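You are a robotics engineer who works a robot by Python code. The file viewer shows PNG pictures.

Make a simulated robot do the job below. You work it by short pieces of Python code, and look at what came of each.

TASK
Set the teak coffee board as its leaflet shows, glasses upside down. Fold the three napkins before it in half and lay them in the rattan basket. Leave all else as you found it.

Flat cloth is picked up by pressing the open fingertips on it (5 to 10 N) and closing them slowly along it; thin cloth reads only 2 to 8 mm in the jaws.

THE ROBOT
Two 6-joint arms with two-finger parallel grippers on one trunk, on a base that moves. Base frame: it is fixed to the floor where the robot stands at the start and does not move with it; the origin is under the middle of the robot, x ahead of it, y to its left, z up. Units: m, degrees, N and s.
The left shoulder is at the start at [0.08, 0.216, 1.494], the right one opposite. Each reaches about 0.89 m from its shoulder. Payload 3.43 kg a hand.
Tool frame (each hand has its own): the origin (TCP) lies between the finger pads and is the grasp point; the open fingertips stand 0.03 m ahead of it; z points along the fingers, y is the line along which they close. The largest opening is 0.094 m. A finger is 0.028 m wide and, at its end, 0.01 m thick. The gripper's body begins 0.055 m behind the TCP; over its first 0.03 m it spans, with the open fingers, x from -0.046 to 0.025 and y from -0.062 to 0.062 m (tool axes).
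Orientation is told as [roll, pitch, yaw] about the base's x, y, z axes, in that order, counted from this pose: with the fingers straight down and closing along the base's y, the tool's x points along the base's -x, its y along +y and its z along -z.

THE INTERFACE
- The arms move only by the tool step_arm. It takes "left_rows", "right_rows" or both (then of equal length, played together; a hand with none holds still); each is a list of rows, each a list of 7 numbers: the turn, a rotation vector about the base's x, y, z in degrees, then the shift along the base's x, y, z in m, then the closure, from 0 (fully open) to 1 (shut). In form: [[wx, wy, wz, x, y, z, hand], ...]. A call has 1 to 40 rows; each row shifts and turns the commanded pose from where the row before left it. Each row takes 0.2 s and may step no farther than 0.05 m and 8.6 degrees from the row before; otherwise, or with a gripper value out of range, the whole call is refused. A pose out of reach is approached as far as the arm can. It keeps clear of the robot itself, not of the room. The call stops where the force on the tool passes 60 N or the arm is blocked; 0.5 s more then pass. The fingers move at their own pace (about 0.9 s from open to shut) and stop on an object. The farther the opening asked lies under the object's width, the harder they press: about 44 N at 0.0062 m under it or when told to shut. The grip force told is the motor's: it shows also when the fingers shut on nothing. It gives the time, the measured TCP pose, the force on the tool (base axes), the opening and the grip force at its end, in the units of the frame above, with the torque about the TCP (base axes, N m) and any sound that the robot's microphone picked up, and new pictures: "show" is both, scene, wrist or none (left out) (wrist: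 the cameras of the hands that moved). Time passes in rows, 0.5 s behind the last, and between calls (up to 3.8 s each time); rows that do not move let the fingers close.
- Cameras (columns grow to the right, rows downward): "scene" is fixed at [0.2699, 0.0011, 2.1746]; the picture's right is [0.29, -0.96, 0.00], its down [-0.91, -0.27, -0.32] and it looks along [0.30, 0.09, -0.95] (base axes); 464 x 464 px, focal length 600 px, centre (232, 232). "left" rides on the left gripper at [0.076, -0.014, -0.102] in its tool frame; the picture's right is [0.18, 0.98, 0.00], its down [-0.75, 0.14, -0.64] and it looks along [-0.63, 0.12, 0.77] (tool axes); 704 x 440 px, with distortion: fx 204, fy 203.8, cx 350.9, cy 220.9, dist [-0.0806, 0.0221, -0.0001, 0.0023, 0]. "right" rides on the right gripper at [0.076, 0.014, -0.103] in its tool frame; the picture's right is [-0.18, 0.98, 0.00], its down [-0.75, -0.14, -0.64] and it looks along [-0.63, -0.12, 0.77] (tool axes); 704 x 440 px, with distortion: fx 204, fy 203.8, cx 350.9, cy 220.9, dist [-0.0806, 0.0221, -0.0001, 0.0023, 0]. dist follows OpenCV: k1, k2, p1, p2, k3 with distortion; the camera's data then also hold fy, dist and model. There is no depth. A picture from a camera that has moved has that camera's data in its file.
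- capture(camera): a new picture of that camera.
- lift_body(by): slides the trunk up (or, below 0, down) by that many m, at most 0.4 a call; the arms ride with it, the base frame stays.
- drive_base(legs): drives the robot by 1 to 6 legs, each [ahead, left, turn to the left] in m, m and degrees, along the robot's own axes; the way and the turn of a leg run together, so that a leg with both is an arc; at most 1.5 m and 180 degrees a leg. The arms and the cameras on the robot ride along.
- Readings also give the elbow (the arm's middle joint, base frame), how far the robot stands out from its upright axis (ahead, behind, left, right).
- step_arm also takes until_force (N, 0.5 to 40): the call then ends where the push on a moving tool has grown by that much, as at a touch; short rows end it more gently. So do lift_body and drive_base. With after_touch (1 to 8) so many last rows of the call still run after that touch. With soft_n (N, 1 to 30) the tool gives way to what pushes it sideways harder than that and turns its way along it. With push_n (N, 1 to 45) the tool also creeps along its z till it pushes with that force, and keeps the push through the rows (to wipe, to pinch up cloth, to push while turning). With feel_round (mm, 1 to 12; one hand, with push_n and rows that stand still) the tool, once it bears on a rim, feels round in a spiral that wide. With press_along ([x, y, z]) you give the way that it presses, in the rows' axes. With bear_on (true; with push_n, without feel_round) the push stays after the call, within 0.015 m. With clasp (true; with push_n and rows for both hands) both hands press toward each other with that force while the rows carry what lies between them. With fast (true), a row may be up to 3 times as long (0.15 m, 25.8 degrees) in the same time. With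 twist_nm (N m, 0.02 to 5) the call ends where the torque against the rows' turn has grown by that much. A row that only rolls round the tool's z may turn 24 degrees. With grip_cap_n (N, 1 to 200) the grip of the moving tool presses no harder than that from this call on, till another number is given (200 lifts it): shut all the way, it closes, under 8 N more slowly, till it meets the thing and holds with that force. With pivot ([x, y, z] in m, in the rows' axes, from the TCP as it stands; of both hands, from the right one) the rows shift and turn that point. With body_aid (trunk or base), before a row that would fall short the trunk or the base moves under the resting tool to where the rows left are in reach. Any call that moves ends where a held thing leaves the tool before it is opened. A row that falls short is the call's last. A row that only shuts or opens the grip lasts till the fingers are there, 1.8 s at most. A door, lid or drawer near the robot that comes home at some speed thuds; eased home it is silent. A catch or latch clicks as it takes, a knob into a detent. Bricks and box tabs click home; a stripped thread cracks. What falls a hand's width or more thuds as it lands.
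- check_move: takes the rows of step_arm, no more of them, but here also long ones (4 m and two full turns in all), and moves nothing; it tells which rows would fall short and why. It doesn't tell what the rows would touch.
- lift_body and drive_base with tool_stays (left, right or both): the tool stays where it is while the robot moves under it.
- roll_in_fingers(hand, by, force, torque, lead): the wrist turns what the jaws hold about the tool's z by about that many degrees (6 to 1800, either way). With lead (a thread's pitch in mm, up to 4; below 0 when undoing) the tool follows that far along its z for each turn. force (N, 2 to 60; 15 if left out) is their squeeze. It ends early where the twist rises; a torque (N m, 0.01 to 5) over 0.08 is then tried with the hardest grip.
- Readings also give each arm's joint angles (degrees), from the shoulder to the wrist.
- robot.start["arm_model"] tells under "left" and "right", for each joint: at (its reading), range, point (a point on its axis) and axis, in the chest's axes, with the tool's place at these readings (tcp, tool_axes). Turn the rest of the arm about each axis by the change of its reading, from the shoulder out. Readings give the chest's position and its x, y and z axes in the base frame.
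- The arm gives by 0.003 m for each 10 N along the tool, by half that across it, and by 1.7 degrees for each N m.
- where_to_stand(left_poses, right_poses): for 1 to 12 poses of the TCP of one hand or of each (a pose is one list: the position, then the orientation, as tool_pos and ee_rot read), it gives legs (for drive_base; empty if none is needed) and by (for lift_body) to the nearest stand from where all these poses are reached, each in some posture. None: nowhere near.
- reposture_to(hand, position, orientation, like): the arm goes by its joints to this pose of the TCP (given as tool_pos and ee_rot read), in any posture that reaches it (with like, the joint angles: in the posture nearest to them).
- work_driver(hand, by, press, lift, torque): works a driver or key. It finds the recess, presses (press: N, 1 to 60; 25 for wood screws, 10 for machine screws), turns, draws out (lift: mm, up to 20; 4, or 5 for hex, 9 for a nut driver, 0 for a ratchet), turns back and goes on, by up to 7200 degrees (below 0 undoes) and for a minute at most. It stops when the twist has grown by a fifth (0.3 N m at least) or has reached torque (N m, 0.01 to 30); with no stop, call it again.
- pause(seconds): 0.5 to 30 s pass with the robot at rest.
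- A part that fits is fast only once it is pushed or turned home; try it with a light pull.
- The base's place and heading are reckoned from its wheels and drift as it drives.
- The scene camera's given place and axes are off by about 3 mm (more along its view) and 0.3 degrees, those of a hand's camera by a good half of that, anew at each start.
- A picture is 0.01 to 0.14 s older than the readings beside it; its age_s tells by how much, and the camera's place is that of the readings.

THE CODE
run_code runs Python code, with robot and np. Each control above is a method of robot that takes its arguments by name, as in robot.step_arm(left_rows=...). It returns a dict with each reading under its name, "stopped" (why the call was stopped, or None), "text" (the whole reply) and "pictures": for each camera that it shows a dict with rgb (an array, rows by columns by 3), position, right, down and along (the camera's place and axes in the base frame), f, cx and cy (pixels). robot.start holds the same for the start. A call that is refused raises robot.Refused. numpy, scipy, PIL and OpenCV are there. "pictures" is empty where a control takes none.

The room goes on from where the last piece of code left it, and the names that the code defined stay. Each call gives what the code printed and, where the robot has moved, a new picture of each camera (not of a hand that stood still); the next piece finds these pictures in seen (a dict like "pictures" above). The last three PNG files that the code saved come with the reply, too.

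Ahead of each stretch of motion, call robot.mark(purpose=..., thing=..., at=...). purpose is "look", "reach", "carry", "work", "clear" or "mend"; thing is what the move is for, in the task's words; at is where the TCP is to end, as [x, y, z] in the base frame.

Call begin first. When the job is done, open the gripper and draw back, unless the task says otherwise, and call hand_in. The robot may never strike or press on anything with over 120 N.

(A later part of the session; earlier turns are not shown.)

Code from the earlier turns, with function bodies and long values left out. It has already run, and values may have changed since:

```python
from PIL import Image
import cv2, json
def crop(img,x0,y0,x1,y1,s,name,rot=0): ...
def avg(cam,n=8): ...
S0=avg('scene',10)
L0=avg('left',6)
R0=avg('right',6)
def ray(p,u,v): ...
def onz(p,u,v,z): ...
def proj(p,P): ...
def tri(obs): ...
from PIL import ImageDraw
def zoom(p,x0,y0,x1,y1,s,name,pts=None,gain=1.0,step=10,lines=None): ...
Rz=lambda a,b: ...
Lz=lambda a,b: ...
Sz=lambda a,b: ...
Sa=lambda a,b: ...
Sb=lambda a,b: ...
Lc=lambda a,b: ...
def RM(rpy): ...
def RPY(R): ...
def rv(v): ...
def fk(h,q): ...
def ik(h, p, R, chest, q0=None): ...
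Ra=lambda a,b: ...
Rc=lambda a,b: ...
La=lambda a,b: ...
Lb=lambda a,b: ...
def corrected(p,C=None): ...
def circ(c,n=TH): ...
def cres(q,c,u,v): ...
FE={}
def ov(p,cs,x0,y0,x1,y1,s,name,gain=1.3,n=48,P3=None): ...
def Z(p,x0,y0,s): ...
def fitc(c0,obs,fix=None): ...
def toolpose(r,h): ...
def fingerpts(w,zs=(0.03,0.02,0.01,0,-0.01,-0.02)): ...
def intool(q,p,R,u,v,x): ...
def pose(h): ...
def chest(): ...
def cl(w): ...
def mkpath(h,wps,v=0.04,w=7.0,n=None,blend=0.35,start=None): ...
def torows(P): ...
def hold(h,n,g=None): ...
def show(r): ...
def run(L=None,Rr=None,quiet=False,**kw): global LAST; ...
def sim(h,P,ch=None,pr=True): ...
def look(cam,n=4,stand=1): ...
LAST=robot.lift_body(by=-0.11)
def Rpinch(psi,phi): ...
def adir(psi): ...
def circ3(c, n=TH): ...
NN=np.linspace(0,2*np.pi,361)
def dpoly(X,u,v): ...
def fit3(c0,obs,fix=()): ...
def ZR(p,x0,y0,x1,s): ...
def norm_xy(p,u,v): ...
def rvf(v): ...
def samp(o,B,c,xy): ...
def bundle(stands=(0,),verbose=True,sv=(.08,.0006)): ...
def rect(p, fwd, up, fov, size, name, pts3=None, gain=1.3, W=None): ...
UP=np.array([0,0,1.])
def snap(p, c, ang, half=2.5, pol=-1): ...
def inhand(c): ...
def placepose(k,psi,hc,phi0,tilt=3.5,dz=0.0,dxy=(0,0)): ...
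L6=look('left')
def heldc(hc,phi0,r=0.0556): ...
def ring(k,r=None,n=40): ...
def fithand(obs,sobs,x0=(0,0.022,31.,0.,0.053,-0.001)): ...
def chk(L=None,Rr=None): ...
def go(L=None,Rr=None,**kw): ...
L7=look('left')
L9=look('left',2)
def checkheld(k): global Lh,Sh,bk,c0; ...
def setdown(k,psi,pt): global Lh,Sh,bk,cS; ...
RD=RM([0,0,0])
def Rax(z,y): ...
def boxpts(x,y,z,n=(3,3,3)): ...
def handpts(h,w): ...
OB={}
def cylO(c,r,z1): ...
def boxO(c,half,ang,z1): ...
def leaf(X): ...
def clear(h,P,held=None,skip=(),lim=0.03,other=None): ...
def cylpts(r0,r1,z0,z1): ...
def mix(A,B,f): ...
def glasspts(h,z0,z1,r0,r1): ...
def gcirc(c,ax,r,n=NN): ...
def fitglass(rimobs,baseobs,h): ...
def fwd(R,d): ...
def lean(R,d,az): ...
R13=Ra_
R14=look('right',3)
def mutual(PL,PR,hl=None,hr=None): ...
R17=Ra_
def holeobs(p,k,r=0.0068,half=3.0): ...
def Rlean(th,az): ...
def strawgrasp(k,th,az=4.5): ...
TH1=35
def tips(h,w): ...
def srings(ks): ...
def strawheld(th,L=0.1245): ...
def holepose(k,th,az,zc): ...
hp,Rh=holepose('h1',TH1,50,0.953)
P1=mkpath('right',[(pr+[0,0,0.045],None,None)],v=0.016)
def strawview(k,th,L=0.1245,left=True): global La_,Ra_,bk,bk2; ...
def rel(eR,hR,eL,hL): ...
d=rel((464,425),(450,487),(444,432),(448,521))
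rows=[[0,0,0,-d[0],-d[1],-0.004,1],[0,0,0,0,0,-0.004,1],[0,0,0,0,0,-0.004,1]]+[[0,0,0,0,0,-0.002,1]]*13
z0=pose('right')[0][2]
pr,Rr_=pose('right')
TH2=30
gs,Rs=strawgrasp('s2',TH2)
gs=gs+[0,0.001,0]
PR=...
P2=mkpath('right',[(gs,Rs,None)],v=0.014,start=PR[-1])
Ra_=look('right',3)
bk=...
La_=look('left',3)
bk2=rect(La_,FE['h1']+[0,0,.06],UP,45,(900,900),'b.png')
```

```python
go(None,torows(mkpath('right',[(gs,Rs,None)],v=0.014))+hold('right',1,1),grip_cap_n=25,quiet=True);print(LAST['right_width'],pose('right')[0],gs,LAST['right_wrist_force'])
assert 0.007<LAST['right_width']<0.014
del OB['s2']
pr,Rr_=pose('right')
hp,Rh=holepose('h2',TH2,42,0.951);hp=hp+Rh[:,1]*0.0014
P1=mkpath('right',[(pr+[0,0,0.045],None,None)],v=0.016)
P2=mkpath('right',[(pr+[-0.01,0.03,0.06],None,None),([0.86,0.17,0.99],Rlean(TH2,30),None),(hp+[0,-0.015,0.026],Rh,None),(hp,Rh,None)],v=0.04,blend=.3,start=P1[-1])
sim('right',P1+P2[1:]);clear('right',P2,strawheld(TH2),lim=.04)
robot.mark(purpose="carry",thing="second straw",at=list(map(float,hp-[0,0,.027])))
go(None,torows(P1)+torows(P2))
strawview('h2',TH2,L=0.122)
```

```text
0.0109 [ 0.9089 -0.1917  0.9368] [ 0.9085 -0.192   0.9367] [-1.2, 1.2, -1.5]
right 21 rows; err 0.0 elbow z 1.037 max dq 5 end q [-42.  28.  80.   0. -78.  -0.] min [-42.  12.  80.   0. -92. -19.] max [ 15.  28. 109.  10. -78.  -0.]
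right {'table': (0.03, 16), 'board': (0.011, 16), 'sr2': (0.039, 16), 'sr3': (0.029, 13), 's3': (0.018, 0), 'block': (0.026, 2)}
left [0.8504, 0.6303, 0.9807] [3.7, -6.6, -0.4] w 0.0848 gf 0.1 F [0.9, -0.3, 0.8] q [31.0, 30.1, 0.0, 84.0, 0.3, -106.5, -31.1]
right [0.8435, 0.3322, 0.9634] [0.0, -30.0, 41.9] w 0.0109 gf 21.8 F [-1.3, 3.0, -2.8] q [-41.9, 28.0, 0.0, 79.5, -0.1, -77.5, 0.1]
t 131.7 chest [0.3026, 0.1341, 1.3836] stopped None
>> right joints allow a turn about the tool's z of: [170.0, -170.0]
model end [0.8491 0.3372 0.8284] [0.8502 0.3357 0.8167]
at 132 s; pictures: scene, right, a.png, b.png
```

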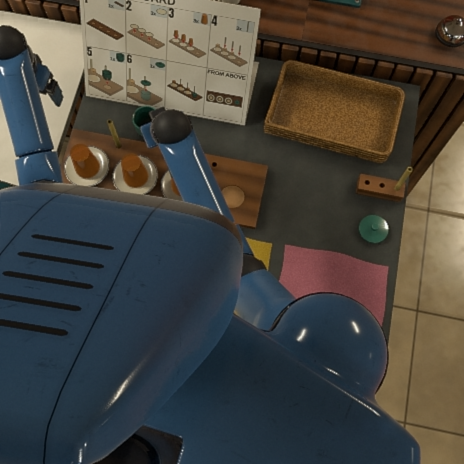

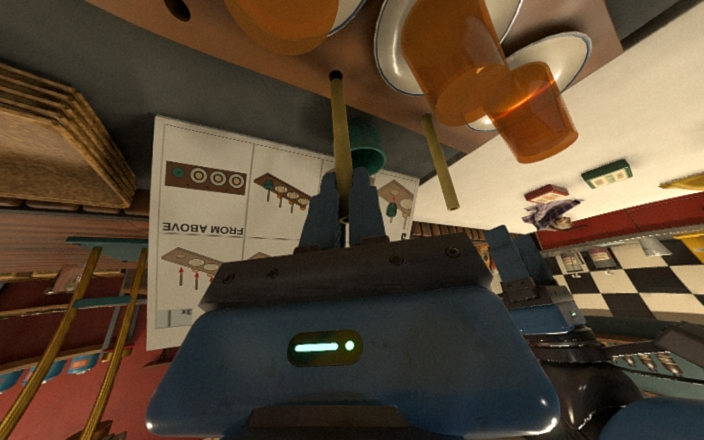

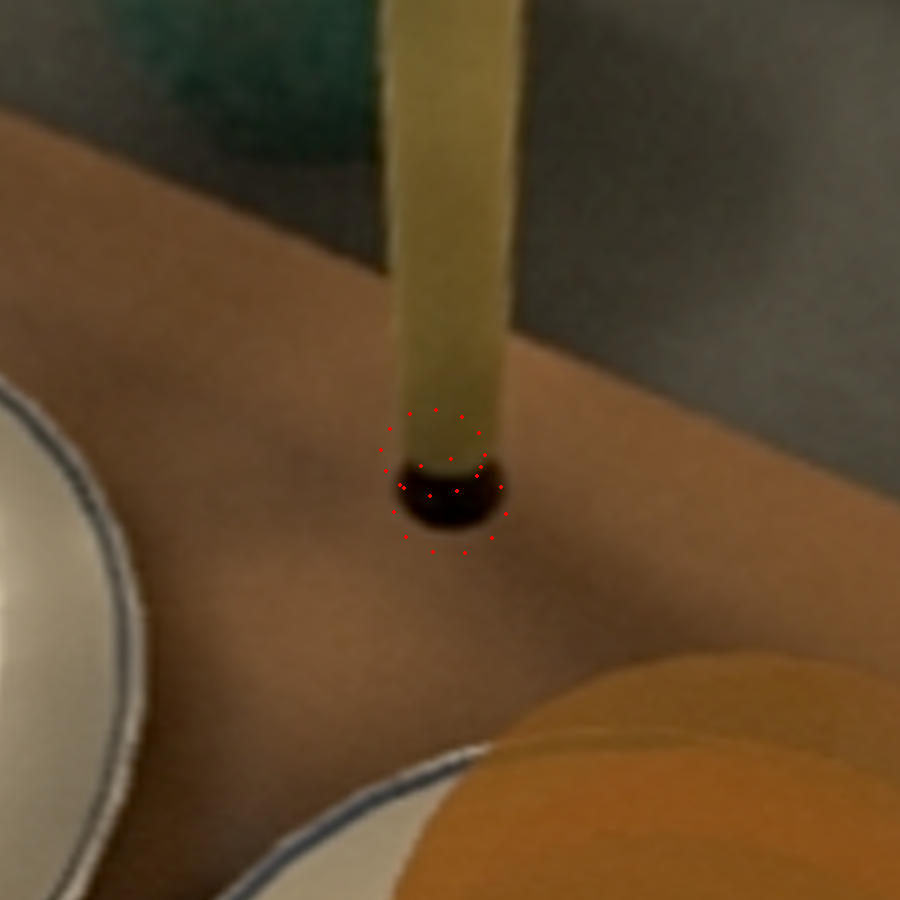

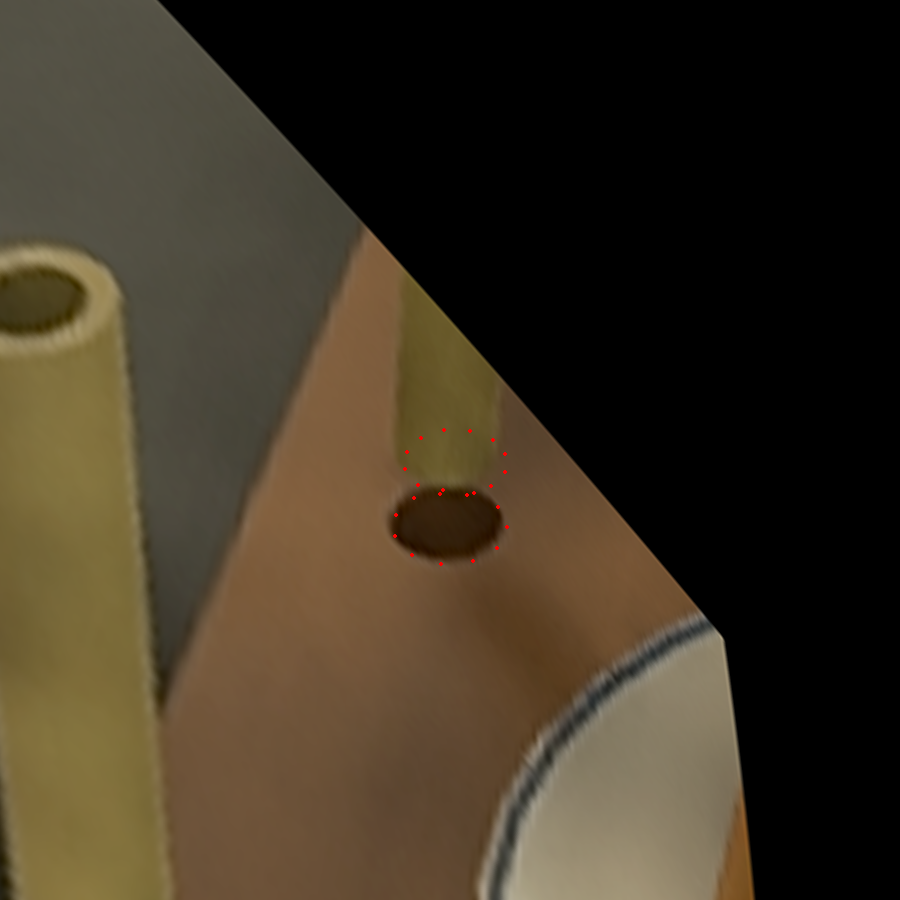

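```python
d=rel((451,436),(450,487),(446,457),(447,522))
rows=[[0,0,0,-d[0],-d[1],-0.005,1],[0,0,0,0,0,-0.005,1],[0,0,0,0,0,-0.004,1],[0,0,0,0,0,-0.004,1]]+[[0,0,0,0,0,-0.002,1]]*9
z0=pose('right')[0][2]
go(None,rows,until_force=6);dn=z0-pose('right')[0][2];print('went down',dn)
assert dn>0.024
pr,Rr_=pose('right')
robot.mark(purpose="clear",thing="second straw",at=list(map(float,pr-Rr_[:,2]*0.06)))
go(None,hold('right',1,cl(.032)),quiet=True)
OB['t2']=cylO(FE['h2'].copy(),.012,.944)
TH3=25
gs,Rs=strawgrasp('s3',TH3);gs=gs+[0,0.001,0]
PR=mkpath('right',[(pr-Rr_[:,2]*0.06,Rr_,None),([0.85,-0.02,1.0],mix(Rr_,Rs,.7),cl(.025)),(gs-Rs[:,2]*0.075,Rs,cl(.025)),(gs-Rs[:,2]*0.04,Rs,cl(.025))],v=0.044,blend=.3)
bw=FE['bowl'][:3]
PL=mkpath('left',[([0.912,0.52,0.965],RD,cl(.088)),(bw+[0,0.01,0.08],RD,None),(bw+[0,0,0.055],RD,None)],v=0.03,w=4)
PL=[PL[0]]*5+PL
sim('right',PR);clear('right',PR);sim('left',PL);clear('left',PL+[(bw+[0,0,.002],RD,cl(.088))],lim=.04);mutual(PL,PR)
robot.mark(purpose="reach",thing="third straw",at=list(map(float,gs)))
go(torows(PL),torows(PR))
Ra_=look('right',3)
bk=rect(Ra_,FE['s3']-[0,0,.03],UP,70,(1100,1000),'a.png',np.vstack([srings(['s3','s1b','s2b','s3b']),tips('right',LAST['right_width'])]))
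L19=look('left',3);bk2=rect(L19,bw,[1,0,0],70,(1000,900),'b.png',ring('bowl'))
```

```text
end [0.8511 0.3366 0.8287] [0.0007, 0.0007] hole [0.8509 0.3365 0.8184] [0.0006, 0.0006] diff [0.0002 0.0001 0.0103]
left [0.8503, 0.6303, 0.9807] [3.7, -6.6, -0.4] w 0.0848 gf 0.2 F [0.6, 0.1, 1.0] q [31.0, 30.1, 0.0, 84.0, 0.3, -106.5, -31.1]
right [0.8434, 0.3319, 0.9368] [0.0, -30.0, 41.9] w 0.0109 gf 21.8 F [-1.1, 2.5, -0.4] q [-41.9, 27.3, 0.0, 75.9, 0.0, -73.2, 0.0]
t 134.4 chest [0.3025, 0.1342, 1.3835] stopped stopped in row 11 (right hand): the force on the tool changed by as much as was asked; the commanded pose now lies on the row's line, as far along as the tool got
>> right joints allow a turn about the tool's z of: [170.0, -170.0]
>> stopped in row 11 (right hand): the force on the tool changed by as much as was asked; the commanded pose now lies on the row's line, as far along as the tool got
went down 0.026600000000000068
right 17 rows; err 0.0 elbow z 1.033 max dq 7 end q [ 20.  19.  97.  10. -93. -22.] min [ -42.   10.   76.    0. -100.  -22.] max [ 20.  27. 115.  10. -73.  -0.]
right {'s3': (0.01, 17), 't2': (0.003, 1)}
left 16 rows; err 0.0 elbow z 1.089 max dq 3 end q [   6.   31.   69.   -0. -100.   -6.] min [   6.   30.   69.   -0. -108.  -31.] max [  31.   35.   84.    0. -100.   -6.]
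left {'table': (0.025, 17), 'board': (0.031, 17), 'bowl': (0.011, 17), 't1': (0.027, 17), 't2': (0.022, 17)}
mutual [0.195 0.199 0.213 0.243 0.282 0.322 0.353 0.375 0.393 0.411 0.429 0.445 0.461 0.476 0.495 0.517 0.532 0.53 ]
left [0.9167, 0.4066, 0.9078] [0.1, -0.2, -0.1] w 0.0878 gf 0.1 F [-0.1, 0.4, 0.5] q [6.0, 30.9, 0.0, 69.6, -0.1, -100.3, -6.1]
right [0.8952, -0.2295, 0.9735] [0.0, -25.1, 4.8] w 0.0248 gf 0.1 F [0.9, 0.7, -1.4] q [20.0, 18.8, 0.0, 97.3, 10.2, -93.1, -22.2]
t 139.8 chest [0.3025, 0.1341, 1.3836] stopped None
>> left joints allow a turn about the tool's z of: [160.0, -170.0]
>> right joints allow a turn about the tool's z of: [190.0, -150.0]
at 140 s; pictures: scene, right, left, a.png, b.png
```

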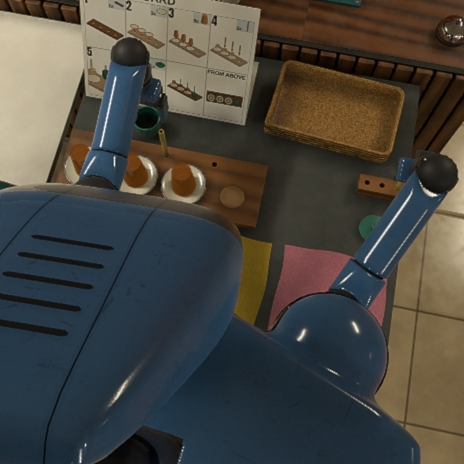

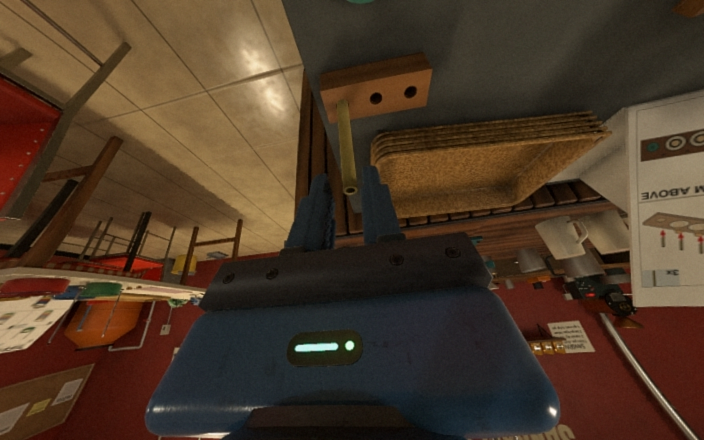

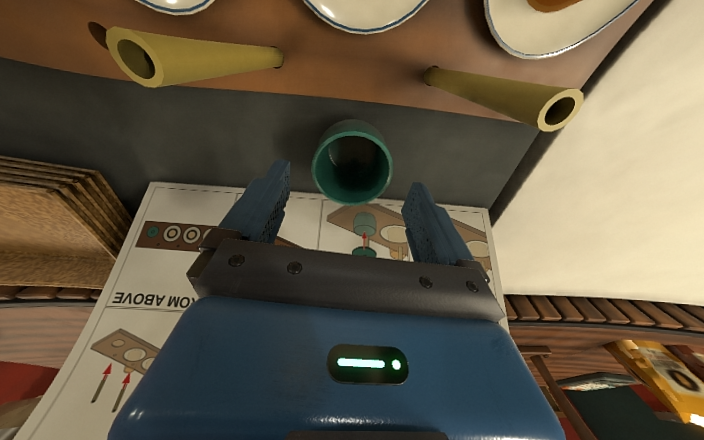

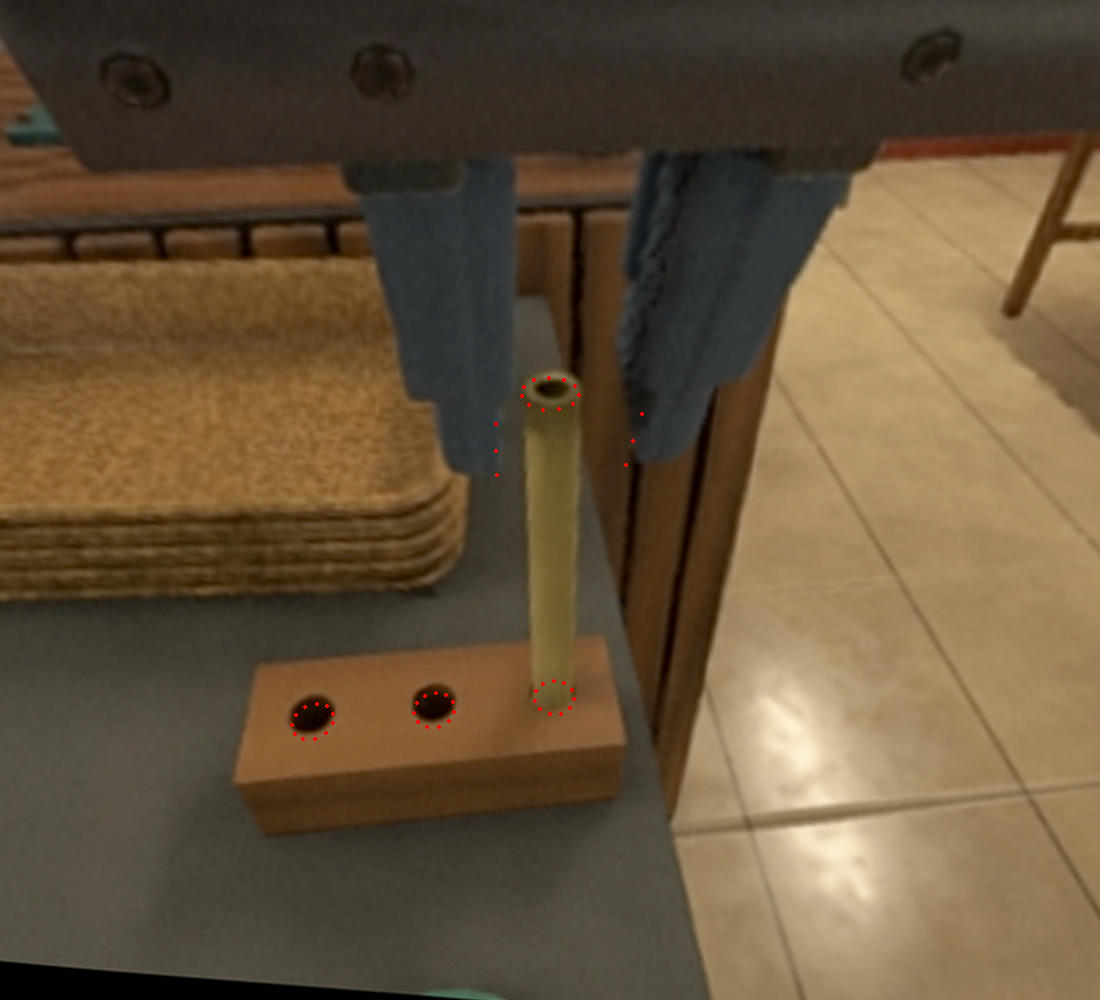

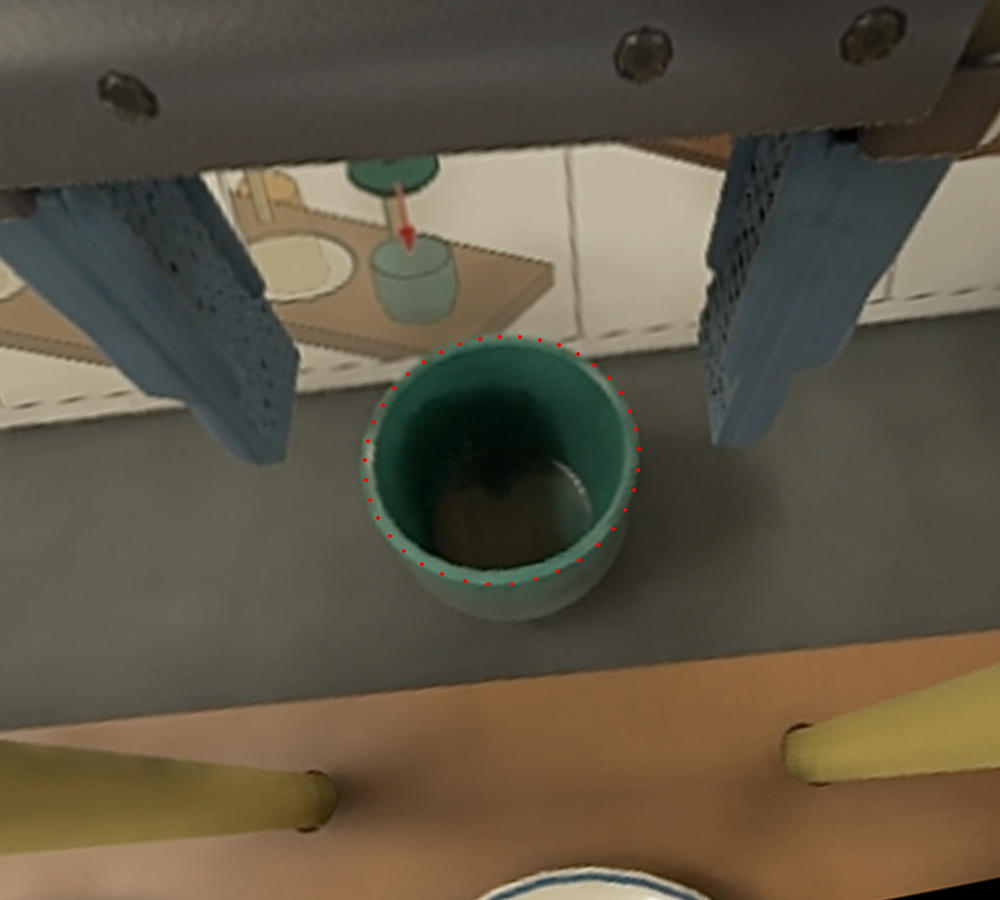

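```python
go(None,torows(mkpath('right',[(gs,Rs,None)],v=0.014))+hold('right',1,1),grip_cap_n=25,quiet=True);print(LAST['right_width'],pose('right')[0],gs,LAST['right_wrist_force'])
assert 0.007<LAST['right_width']<0.014
del OB['s3']
pr,Rr_=pose('right');zpick=pr[2]
hp,Rh=holepose('h3',TH3,32,0.950);hp=hp+Rh[:,1]*0.0015
P1=mkpath('right',[(pr+[0,0,0.045],None,None)],v=0.016)
P2=mkpath('right',[(pr+[-0.01,0.03,0.056],None,None),(hp+[0.002,-0.03,0.024],Rh,None),(hp,Rh,None)],v=0.04,blend=.3,start=P1[-1])
sim('right',P1+P2[1:]);clear('right',P2,strawheld(TH3),lim=.04);mutual([(*pose('left'),0.07)],P2[-3:])
robot.mark(purpose="carry",thing="third straw",at=list(map(float,hp-[0,0,.026])))
go(None,torows(P1)+torows(P2))
strawview('h3',TH3,L=0.122)
```

```text
0.0109 [ 0.9127 -0.2275  0.9377] [ 0.9125 -0.2276  0.9374] [-0.9, 0.9, -1.4]
right 18 rows; err 0.0 elbow z 1.043 max dq 5 end q [-32.  21.  93.   0. -88.  -0.] min [-32.  15.  89.   0. -97. -22.] max [ 19.  22. 107.  10. -86.  -0.]
right {'table': (0.029, 13), 'board': (0.01, 13), 'sr3': (0.038, 13), 'block': (0.024, 2)}
mutual [0.146 0.119 0.105]
left [0.9169, 0.4067, 0.9075] [0.1, -0.2, -0.1] w 0.0878 gf 0.1 F [0.0, 0.3, 0.4] q [6.0, 30.9, 0.0, 69.5, -0.1, -100.2, -6.2]
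right [0.8547, 0.2117, 0.9638] [0.0, -24.8, 31.8] w 0.0109 gf 22.2 F [-0.5, 1.6, -2.6] q [-31.8, 20.8, 0.0, 92.5, 0.0, -88.5, 0.1]
t 146.6 chest [0.3026, 0.134, 1.3836] stopped None
>> right joints allow a turn about the tool's z of: [170.0, -170.0]
model end [0.8597 0.2148 0.8282] [0.8604 0.2139 0.8167]
at 147 s; pictures: scene, right, a.png, b.png
```

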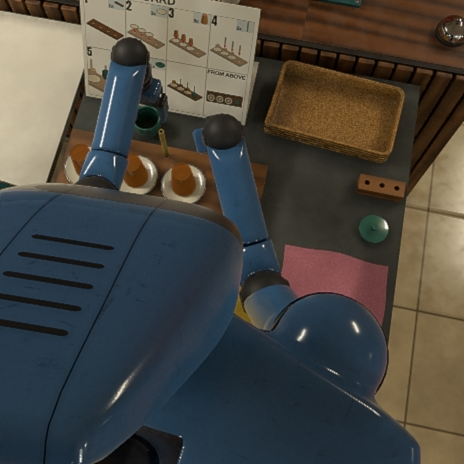

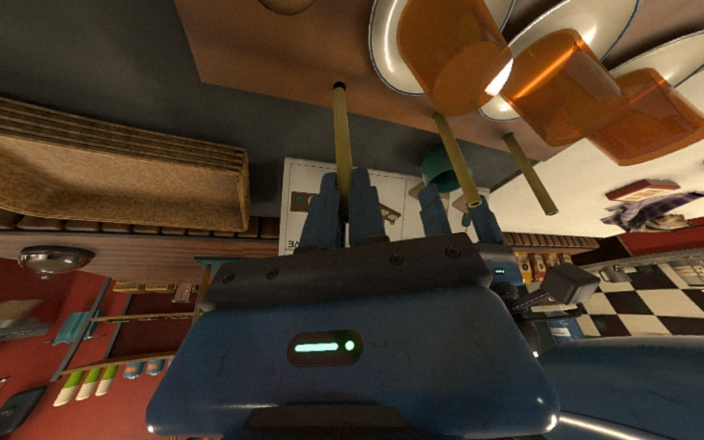

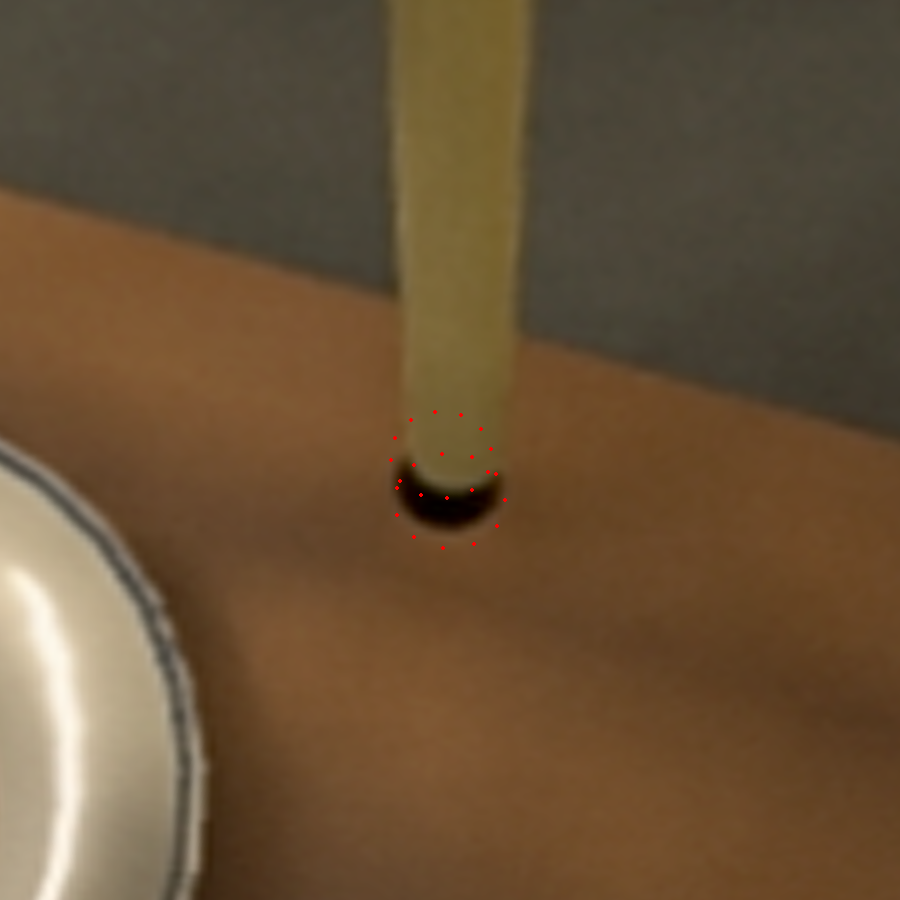

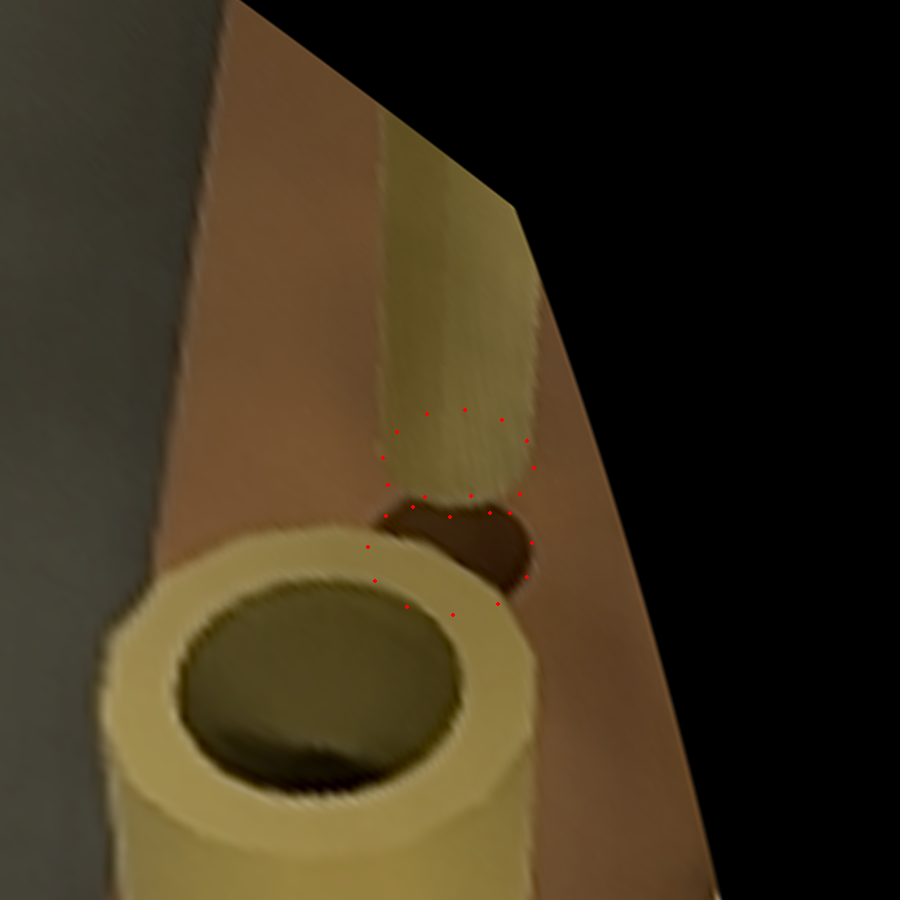

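```python
d=rel((455,449),(448,485),(457,454),(451,550))
rows=[[0,0,0,-d[0],-d[1],-0.005,1],[0,0,0,0,0,-0.005,1],[0,0,0,0,0,-0.004,1],[0,0,0,0,0,-0.004,1]]+[[0,0,0,0,0,-0.002,1]]*9
z0=pose('right')[0][2]
go(None,rows,until_force=6);dn=z0-pose('right')[0][2];print('went down',dn,pose('right')[0][2]-zpick)
assert dn>0.023
pr,Rr_=pose('right')
robot.mark(purpose="clear",thing="third straw",at=list(map(float,pr-Rr_[:,2]*0.06)))
go(None,hold('right',1,cl(.032)),quiet=True)
OB['t3']=cylO(FE['h3'].copy(),.012,.944)
# lid and bowl shapes from pictures taken earlier
a=rect(R14,FE['lid'][:3],UP,40,(800,600),'a.png',np.vstack([ring('lid',n=16),ring('knob',.007,12)]))
b=rect(L7 if False else L9,FE['lid'][:3],UP,30,(800,600),'b.png',np.vstack([ring('lid',n=16),ring('knob',.007,12)]))
c=rect(L6,FE['bowl'][:3]-[0,0,.02],UP,25,(800,600),'c.png',ring('bowl',n=16))
c=rect(R13,FE['lid'][:3],UP,40,(800,600),'b.png',np.vstack([ring('lid',n=16),ring('knob',.007,12)]))
c=rect(R17,FE['bowl'][:3]-[0,0,.02],UP,30,(800,600),'c.png',np.vstack([ring('bowl',n=16),circ(np.r_[FE['bowl'][:2],.797,.027],NN[::20])]))
```

```text
end [0.8603 0.2137 0.8284] [0.0006, 0.0006] hole [0.8607 0.2148 0.8185] [0.0006, 0.0006] diff [-0.0004 -0.0011  0.0099]
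left [0.9169, 0.4068, 0.9074] [0.1, -0.1, -0.1] w 0.0878 gf 0.0 F [0.1, 0.4, 0.7] q [6.0, 30.9, 0.0, 69.5, -0.1, -100.2, -6.2]
right [0.8557, 0.2133, 0.9377] [0.1, -24.9, 31.8] w 0.0109 gf 22.5 F [0.0, 2.8, -0.5] q [-31.9, 20.0, 0.0, 89.0, 0.0, -84.1, 0.1]
t 149.2 chest [0.3026, 0.1342, 1.3836] stopped stopped in row 10 (right hand): the force on the tool changed by as much as was asked; the commanded pose now lies on the row's line, as far along as the tool got
>> right joints allow a turn about the tool's z of: [170.0, -170.0]
>> stopped in row 10 (right hand): the force on the tool changed by as much as was asked; the commanded pose now lies on the row's line, as far along as the tool got
went down 0.026100000000000012 0.0
at 150 s; pictures: scene, right, a.png, b.png, c.png
```

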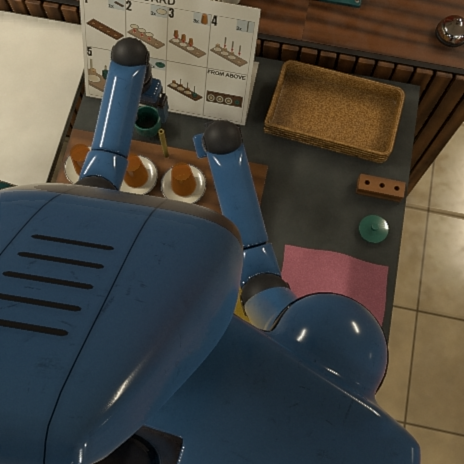

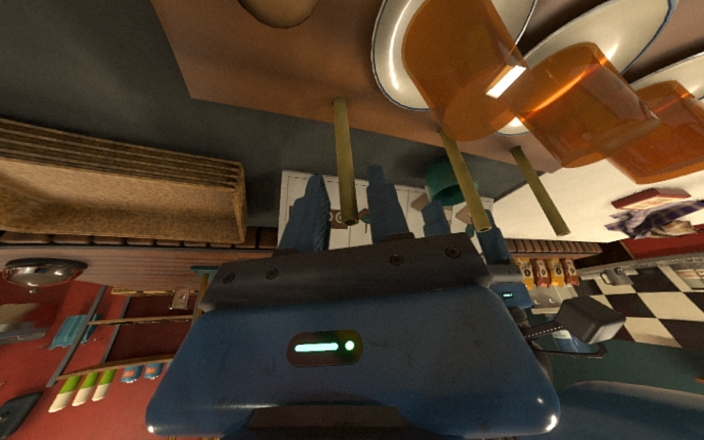

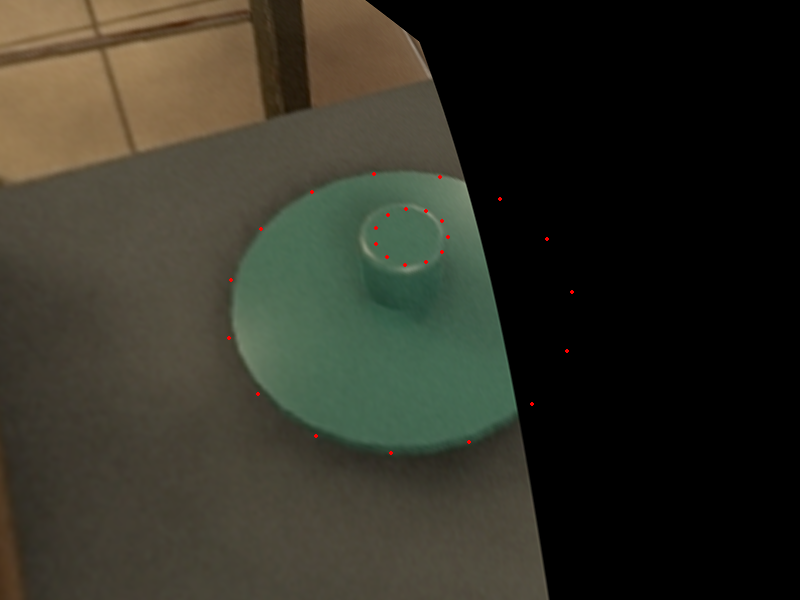

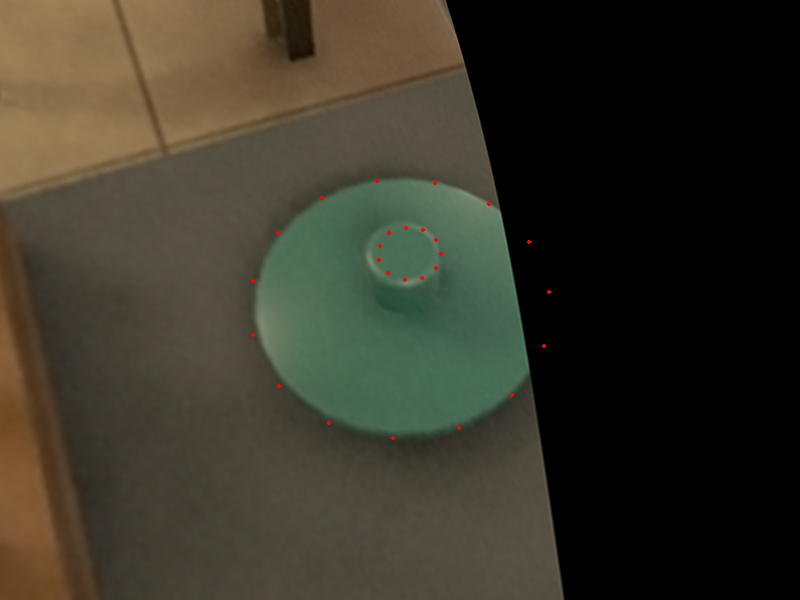

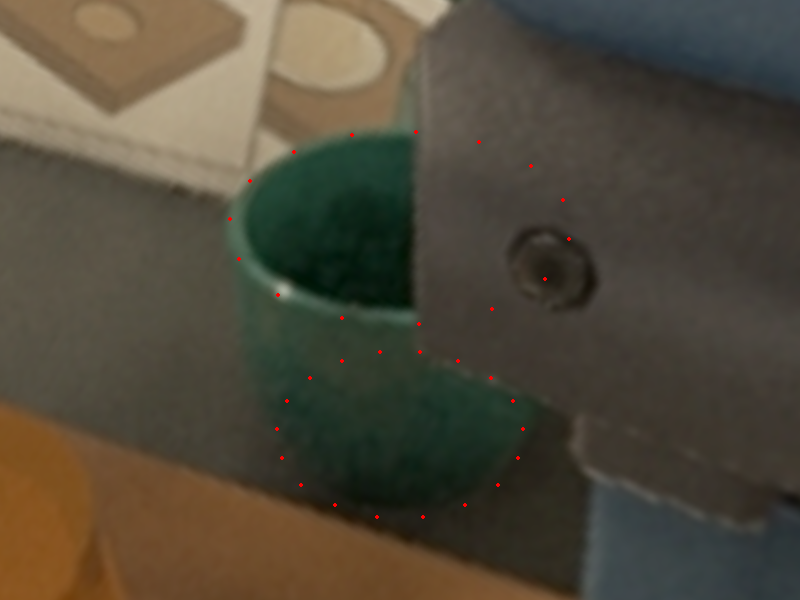

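```python
pr,Rr_=pose('right');kn=np.array([0.8112,-0.1995,0.827])
PR=mkpath('right',[(pr-Rr_[:,2]*0.055,Rr_,None),([0.81,-0.02,0.955],mix(Rr_,RD,.55),cl(.036)),(kn+[0,0.012,0.07],RD,None),(kn+[0,0,0.05],RD,None)],v=0.04,blend=.3)
gb=bw+[0.0003,0.0003,0.003]
PL=mkpath('left',[(gb,RD,None)],v=0.012)
sim('right',PR);clear('right',PR)
robot.mark(purpose="reach",thing="sugar bowl",at=list(map(float,gb)))
ll=hold('left',2)+torows(PL)+hold('left',6,1)
go(ll,torows(PR),grip_cap_n=22)
Ra_=look('right',3);La_=look('left',3)
bk=rect(Ra_,kn,[1,0,0],55,(1000,800),'a.png',np.vstack([circ(np.r_[kn,.0082],NN[::30]),circ(np.r_[kn[:2],.8053,.0355],NN[::15]),tips('right',LAST['right_width'])]))
del OB['bowl']
BOWL=(0.068,cylpts(.034,.026,.003,.059))
RB4=rv([0,0,-30])@RD;t4=np.r_[FE['r4'][:2],0.8735]
p,R=pose('left')
PL=mkpath('left',[(p+[0.004,0,0.05],RD,None),([0.925,0.2,0.908],rv([0,0,-15])@RD,None),([0.895,0.125,0.906],RB4,None),(t4+[0,-0.005,0.028],RB4,None),(t4+[0,0,0.012],RB4,None)],v=0.035,blend=.25)
sim('left',PL);clear('left',PL+[(t4,RB4,1)],BOWL);mutual(PL,[(*pose('right'),.6)],BOWL)
```

```text
right 14 rows; err 0.0 elbow z 1.033 max dq 5 end q [  15.   15.   89.   -0. -104.  -15.] min [ -32.   10.   89.   -0. -109.  -15.] max [ 15.  20. 109.   3. -84.   0.]
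right {'lid': (0.018, 14), 't3': (0.002, 0)}
left [0.9171, 0.4073, 0.856] [0.0, 0.0, -0.1] w 0.0673 gf 19.4 F [1.4, 0.9, 1.0] q [6.1, 31.2, 0.0, 59.7, 0.0, -90.9, -6.2]
right [0.8112, -0.2005, 0.8769] [0.3, 0.0, 0.1] w 0.036 gf 0.1 F [1.0, 0.4, -0.4] q [15.7, 14.7, 0.0, 89.0, 0.3, -103.8, -15.7]
t 153.7 chest [0.3025, 0.1342, 1.3836] stopped None
>> left joints allow a turn about the tool's z of: [160.0, -170.0]
>> right joints allow a turn about the tool's z of: [180.0, -150.0]
left 15 rows; err 0.0 elbow z 1.048 max dq 9 end q [ -26.   17.   88.    0. -104.   -4.] min [ -27.   17.   59.   -0. -106.   -6.] max [  6.  36.  88.   0. -91.  -0.]
left {'table': (0.018, 16), 'board': (0.0, 16), 'sr3': (0.024, 16), 't1': (0.027, 0), 't2': (0.022, 0), 't3': (0.017, 12)}
mutual [0.512 0.512 0.509 0.488 0.455 0.422 0.388 0.354 0.32  0.283 0.244 0.222 0.221 0.227 0.232 0.236]
at 154 s; pictures: scene, right, left, a.png
```

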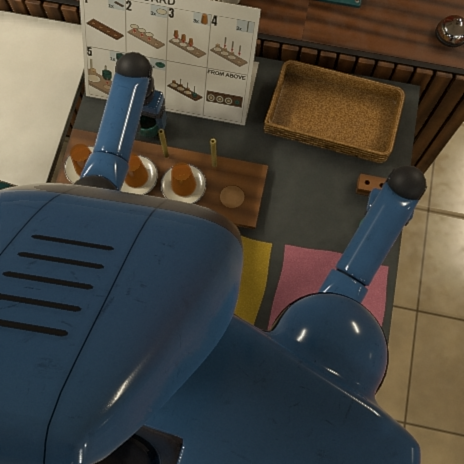

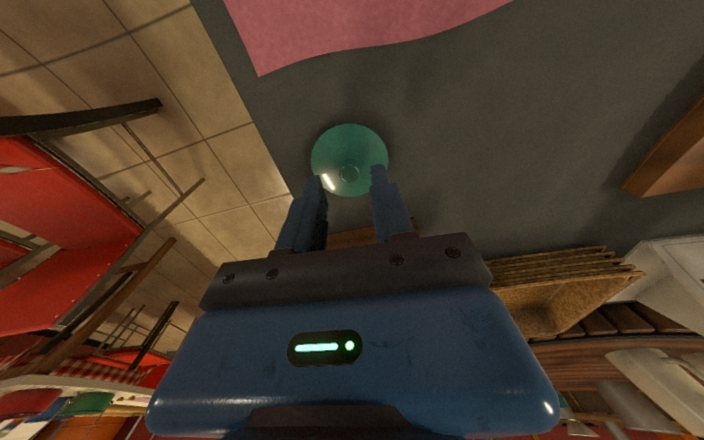

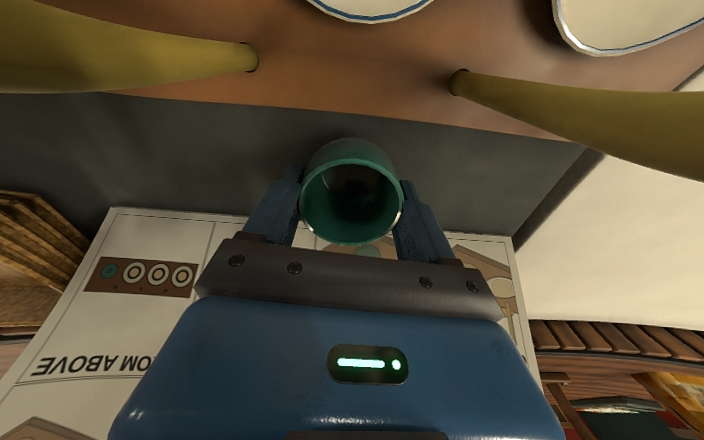

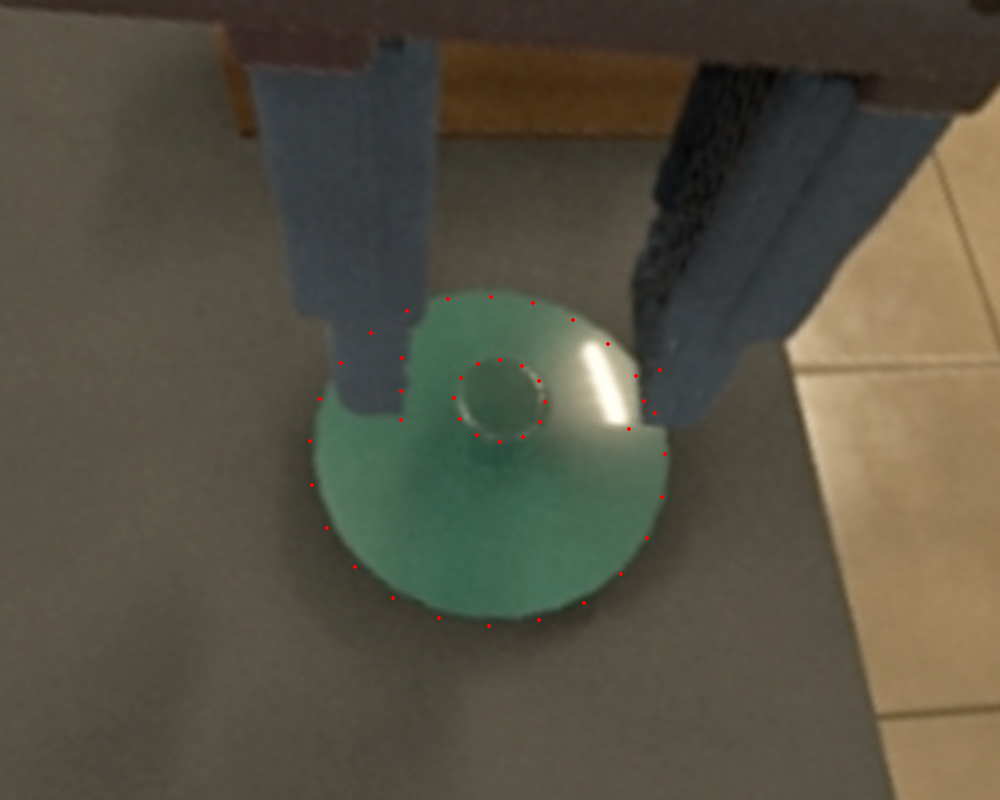

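```python
gk=np.array([0.8116,-0.199,0.8505])
rr=hold('right',3)+torows(mkpath('right',[(gk,RD,None)],n=5))+hold('right',6,1)
robot.mark(purpose="carry",thing="sugar bowl",at=list(map(float,t4)))
go(torows(PL),rr,grip_cap_n=22)
La_=look('left',3);Ra_=look('right',3)
G=glasspts('left',.003,.059,.0334,.025)
bk=rect(La_,FE['r4'][:3]+[0,0,.02],UP,60,(1000,900),'a.png',np.vstack([G,ring('r4'),[FE['brd_fr'],FE['brd_nr']]]))
```

```text
left [0.7918, 0.1482, 0.8851] [0.1, 0.1, -29.6] w 0.0673 gf 19.6 F [0.5, 1.3, -0.4] q [-26.3, 16.7, 0.0, 87.7, -0.1, -104.5, -3.4]
right [0.8114, -0.1986, 0.8506] [-0.2, 0.2, 0.1] w 0.0162 gf 18.6 F [0.4, -1.3, -2.2] q [15.2, 14.3, 0.0, 84.9, -0.2, -99.3, -15.3]
t 157.2 chest [0.3027, 0.1339, 1.3836] stopped None
>> left joints allow a turn about the tool's z of: [160.0, -170.0]
>> right joints allow a turn about the tool's z of: [180.0, -150.0]
at 157 s; pictures: scene, right, left, a.png
```

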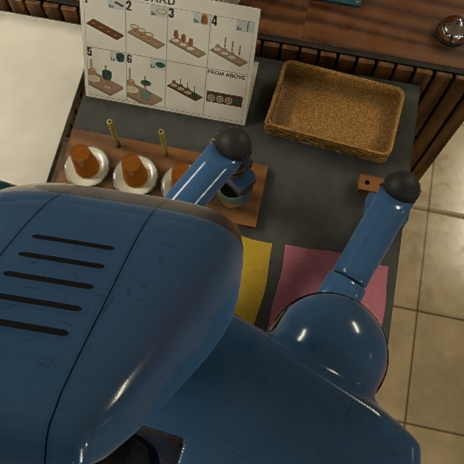

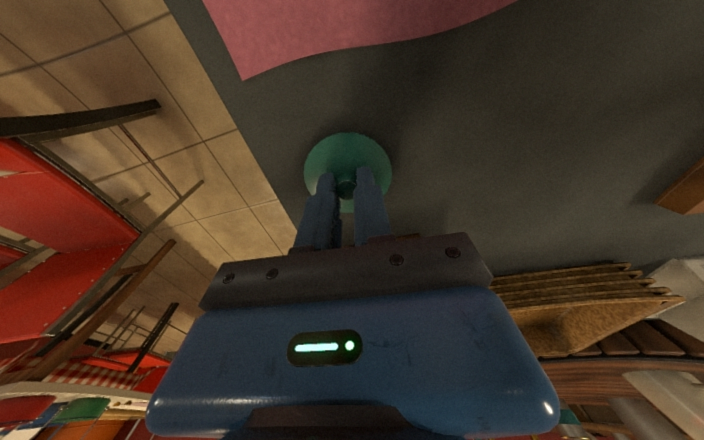

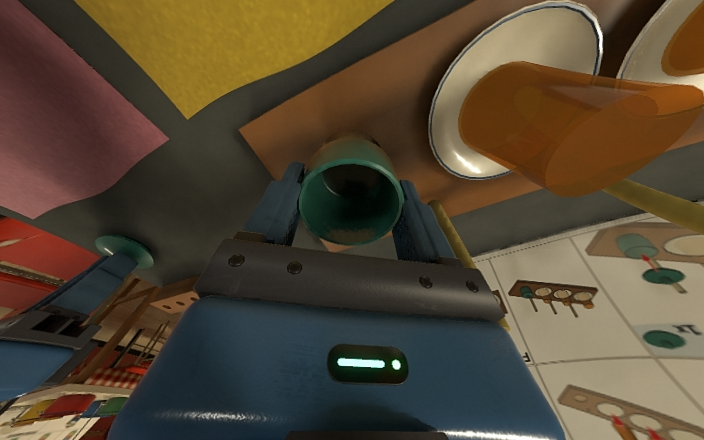

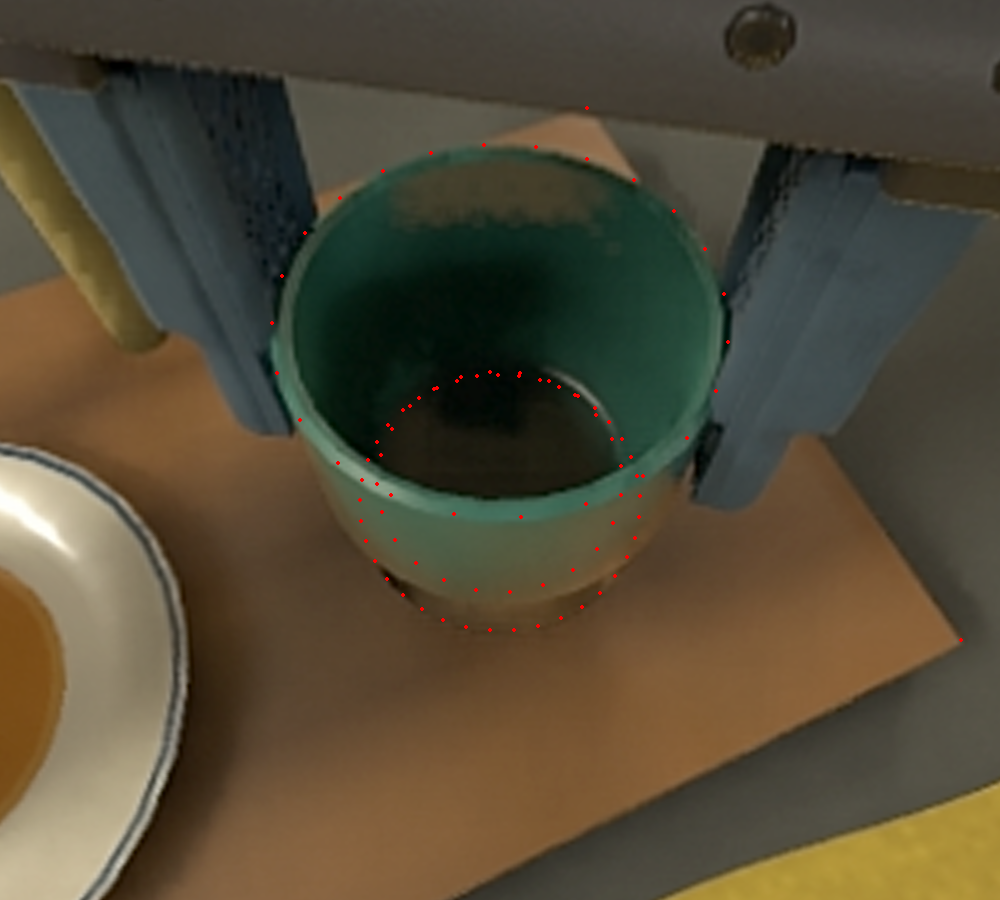

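```python
go([[0,0,0,0,0,-0.004,1],[0,0,0,0,0,-0.003,1]]+[[0,0,0,0,0,-0.0015,1]]*8,until_force=5)
robot.mark(purpose="clear",thing="sugar bowl",at=[0.785,0.15,0.93])
go(hold('left',1,cl(.084)),quiet=True)
def ortho(p,x0,x1,y0,y1,z,s,gain=1.2):
    q=corrected(p);xs=np.arange(x1,x0,-1/s);ys=np.arange(y1,y0,-1/s);X,Y=np.meshgrid(xs,ys,indexing='ij')
    P=np.stack([X,Y,0*X+z],-1).reshape(-1,3);m=proj(q,P).reshape(*X.shape,2).astype(np.float32)
    dd=(P-q['position']);ok=(dd@q['along']/np.linalg.norm(dd,axis=1)>0.3).reshape(X.shape);m[~ok]=-10
    img=np.clip(255*(p['rgb']/255.)**(1/gain),0,255).astype(np.uint8)
    im=Image.fromarray(cv2.remap(img,m[...,0],m[...,1],cv2.INTER_CUBIC));d=ImageDraw.Draw(im)
    for x in np.arange(np.ceil(x0*20)/20,x1,.05): v=(x1-x)*s;d.line([(0,v),(10,v)],fill=(0,255,255));d.text((12,v-5),'%.2f'%x,fill=(0,255,255))
    for y in np.arange(np.ceil(y0*20)/20,y1,.05): u=(y1-y)*s;d.line([(u,0),(u,10)],fill=(0,255,255));d.text((u-10,12),'%.2f'%y,fill=(0,255,255))
    return im
ortho(L0,0.38,0.78,-0.32,0.6,0.798,1500).save('a.png');ortho(R0,0.38,0.78,-0.32,0.6,0.798,1500).save('b.png')
ortho(S0,0.93,1.25,-0.24,0.22,0.845,2600).save('c.png')
```

```text
left [0.7921, 0.1478, 0.872] [0.1, 0.1, -29.6] w 0.0673 gf 19.4 F [0.1, -0.7, 0.0] q [-26.3, 16.5, 0.0, 85.7, -0.1, -102.2, -3.4]
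right [0.8116, -0.1987, 0.8505] [-0.2, 0.2, 0.1] w 0.0162 gf 19.0 F [0.0, -0.3, -1.5] q [15.2, 14.3, 0.0, 84.9, -0.2, -99.3, -15.3]
t 159.5 chest [0.303, 0.1339, 1.3835] stopped stopped in row 9 (left hand): the force on the tool changed by as much as was asked; the commanded pose now lies on the row's line, as far along as the tool got
>> left joints allow a turn about the tool's z of: [160.0, -170.0]
>> stopped in row 9 (left hand): the force on the tool changed by as much as was asked; the commanded pose now lies on the row's line, as far along as the tool got
at 160 s; pictures: scene, left, a.png, b.png, c.png
```

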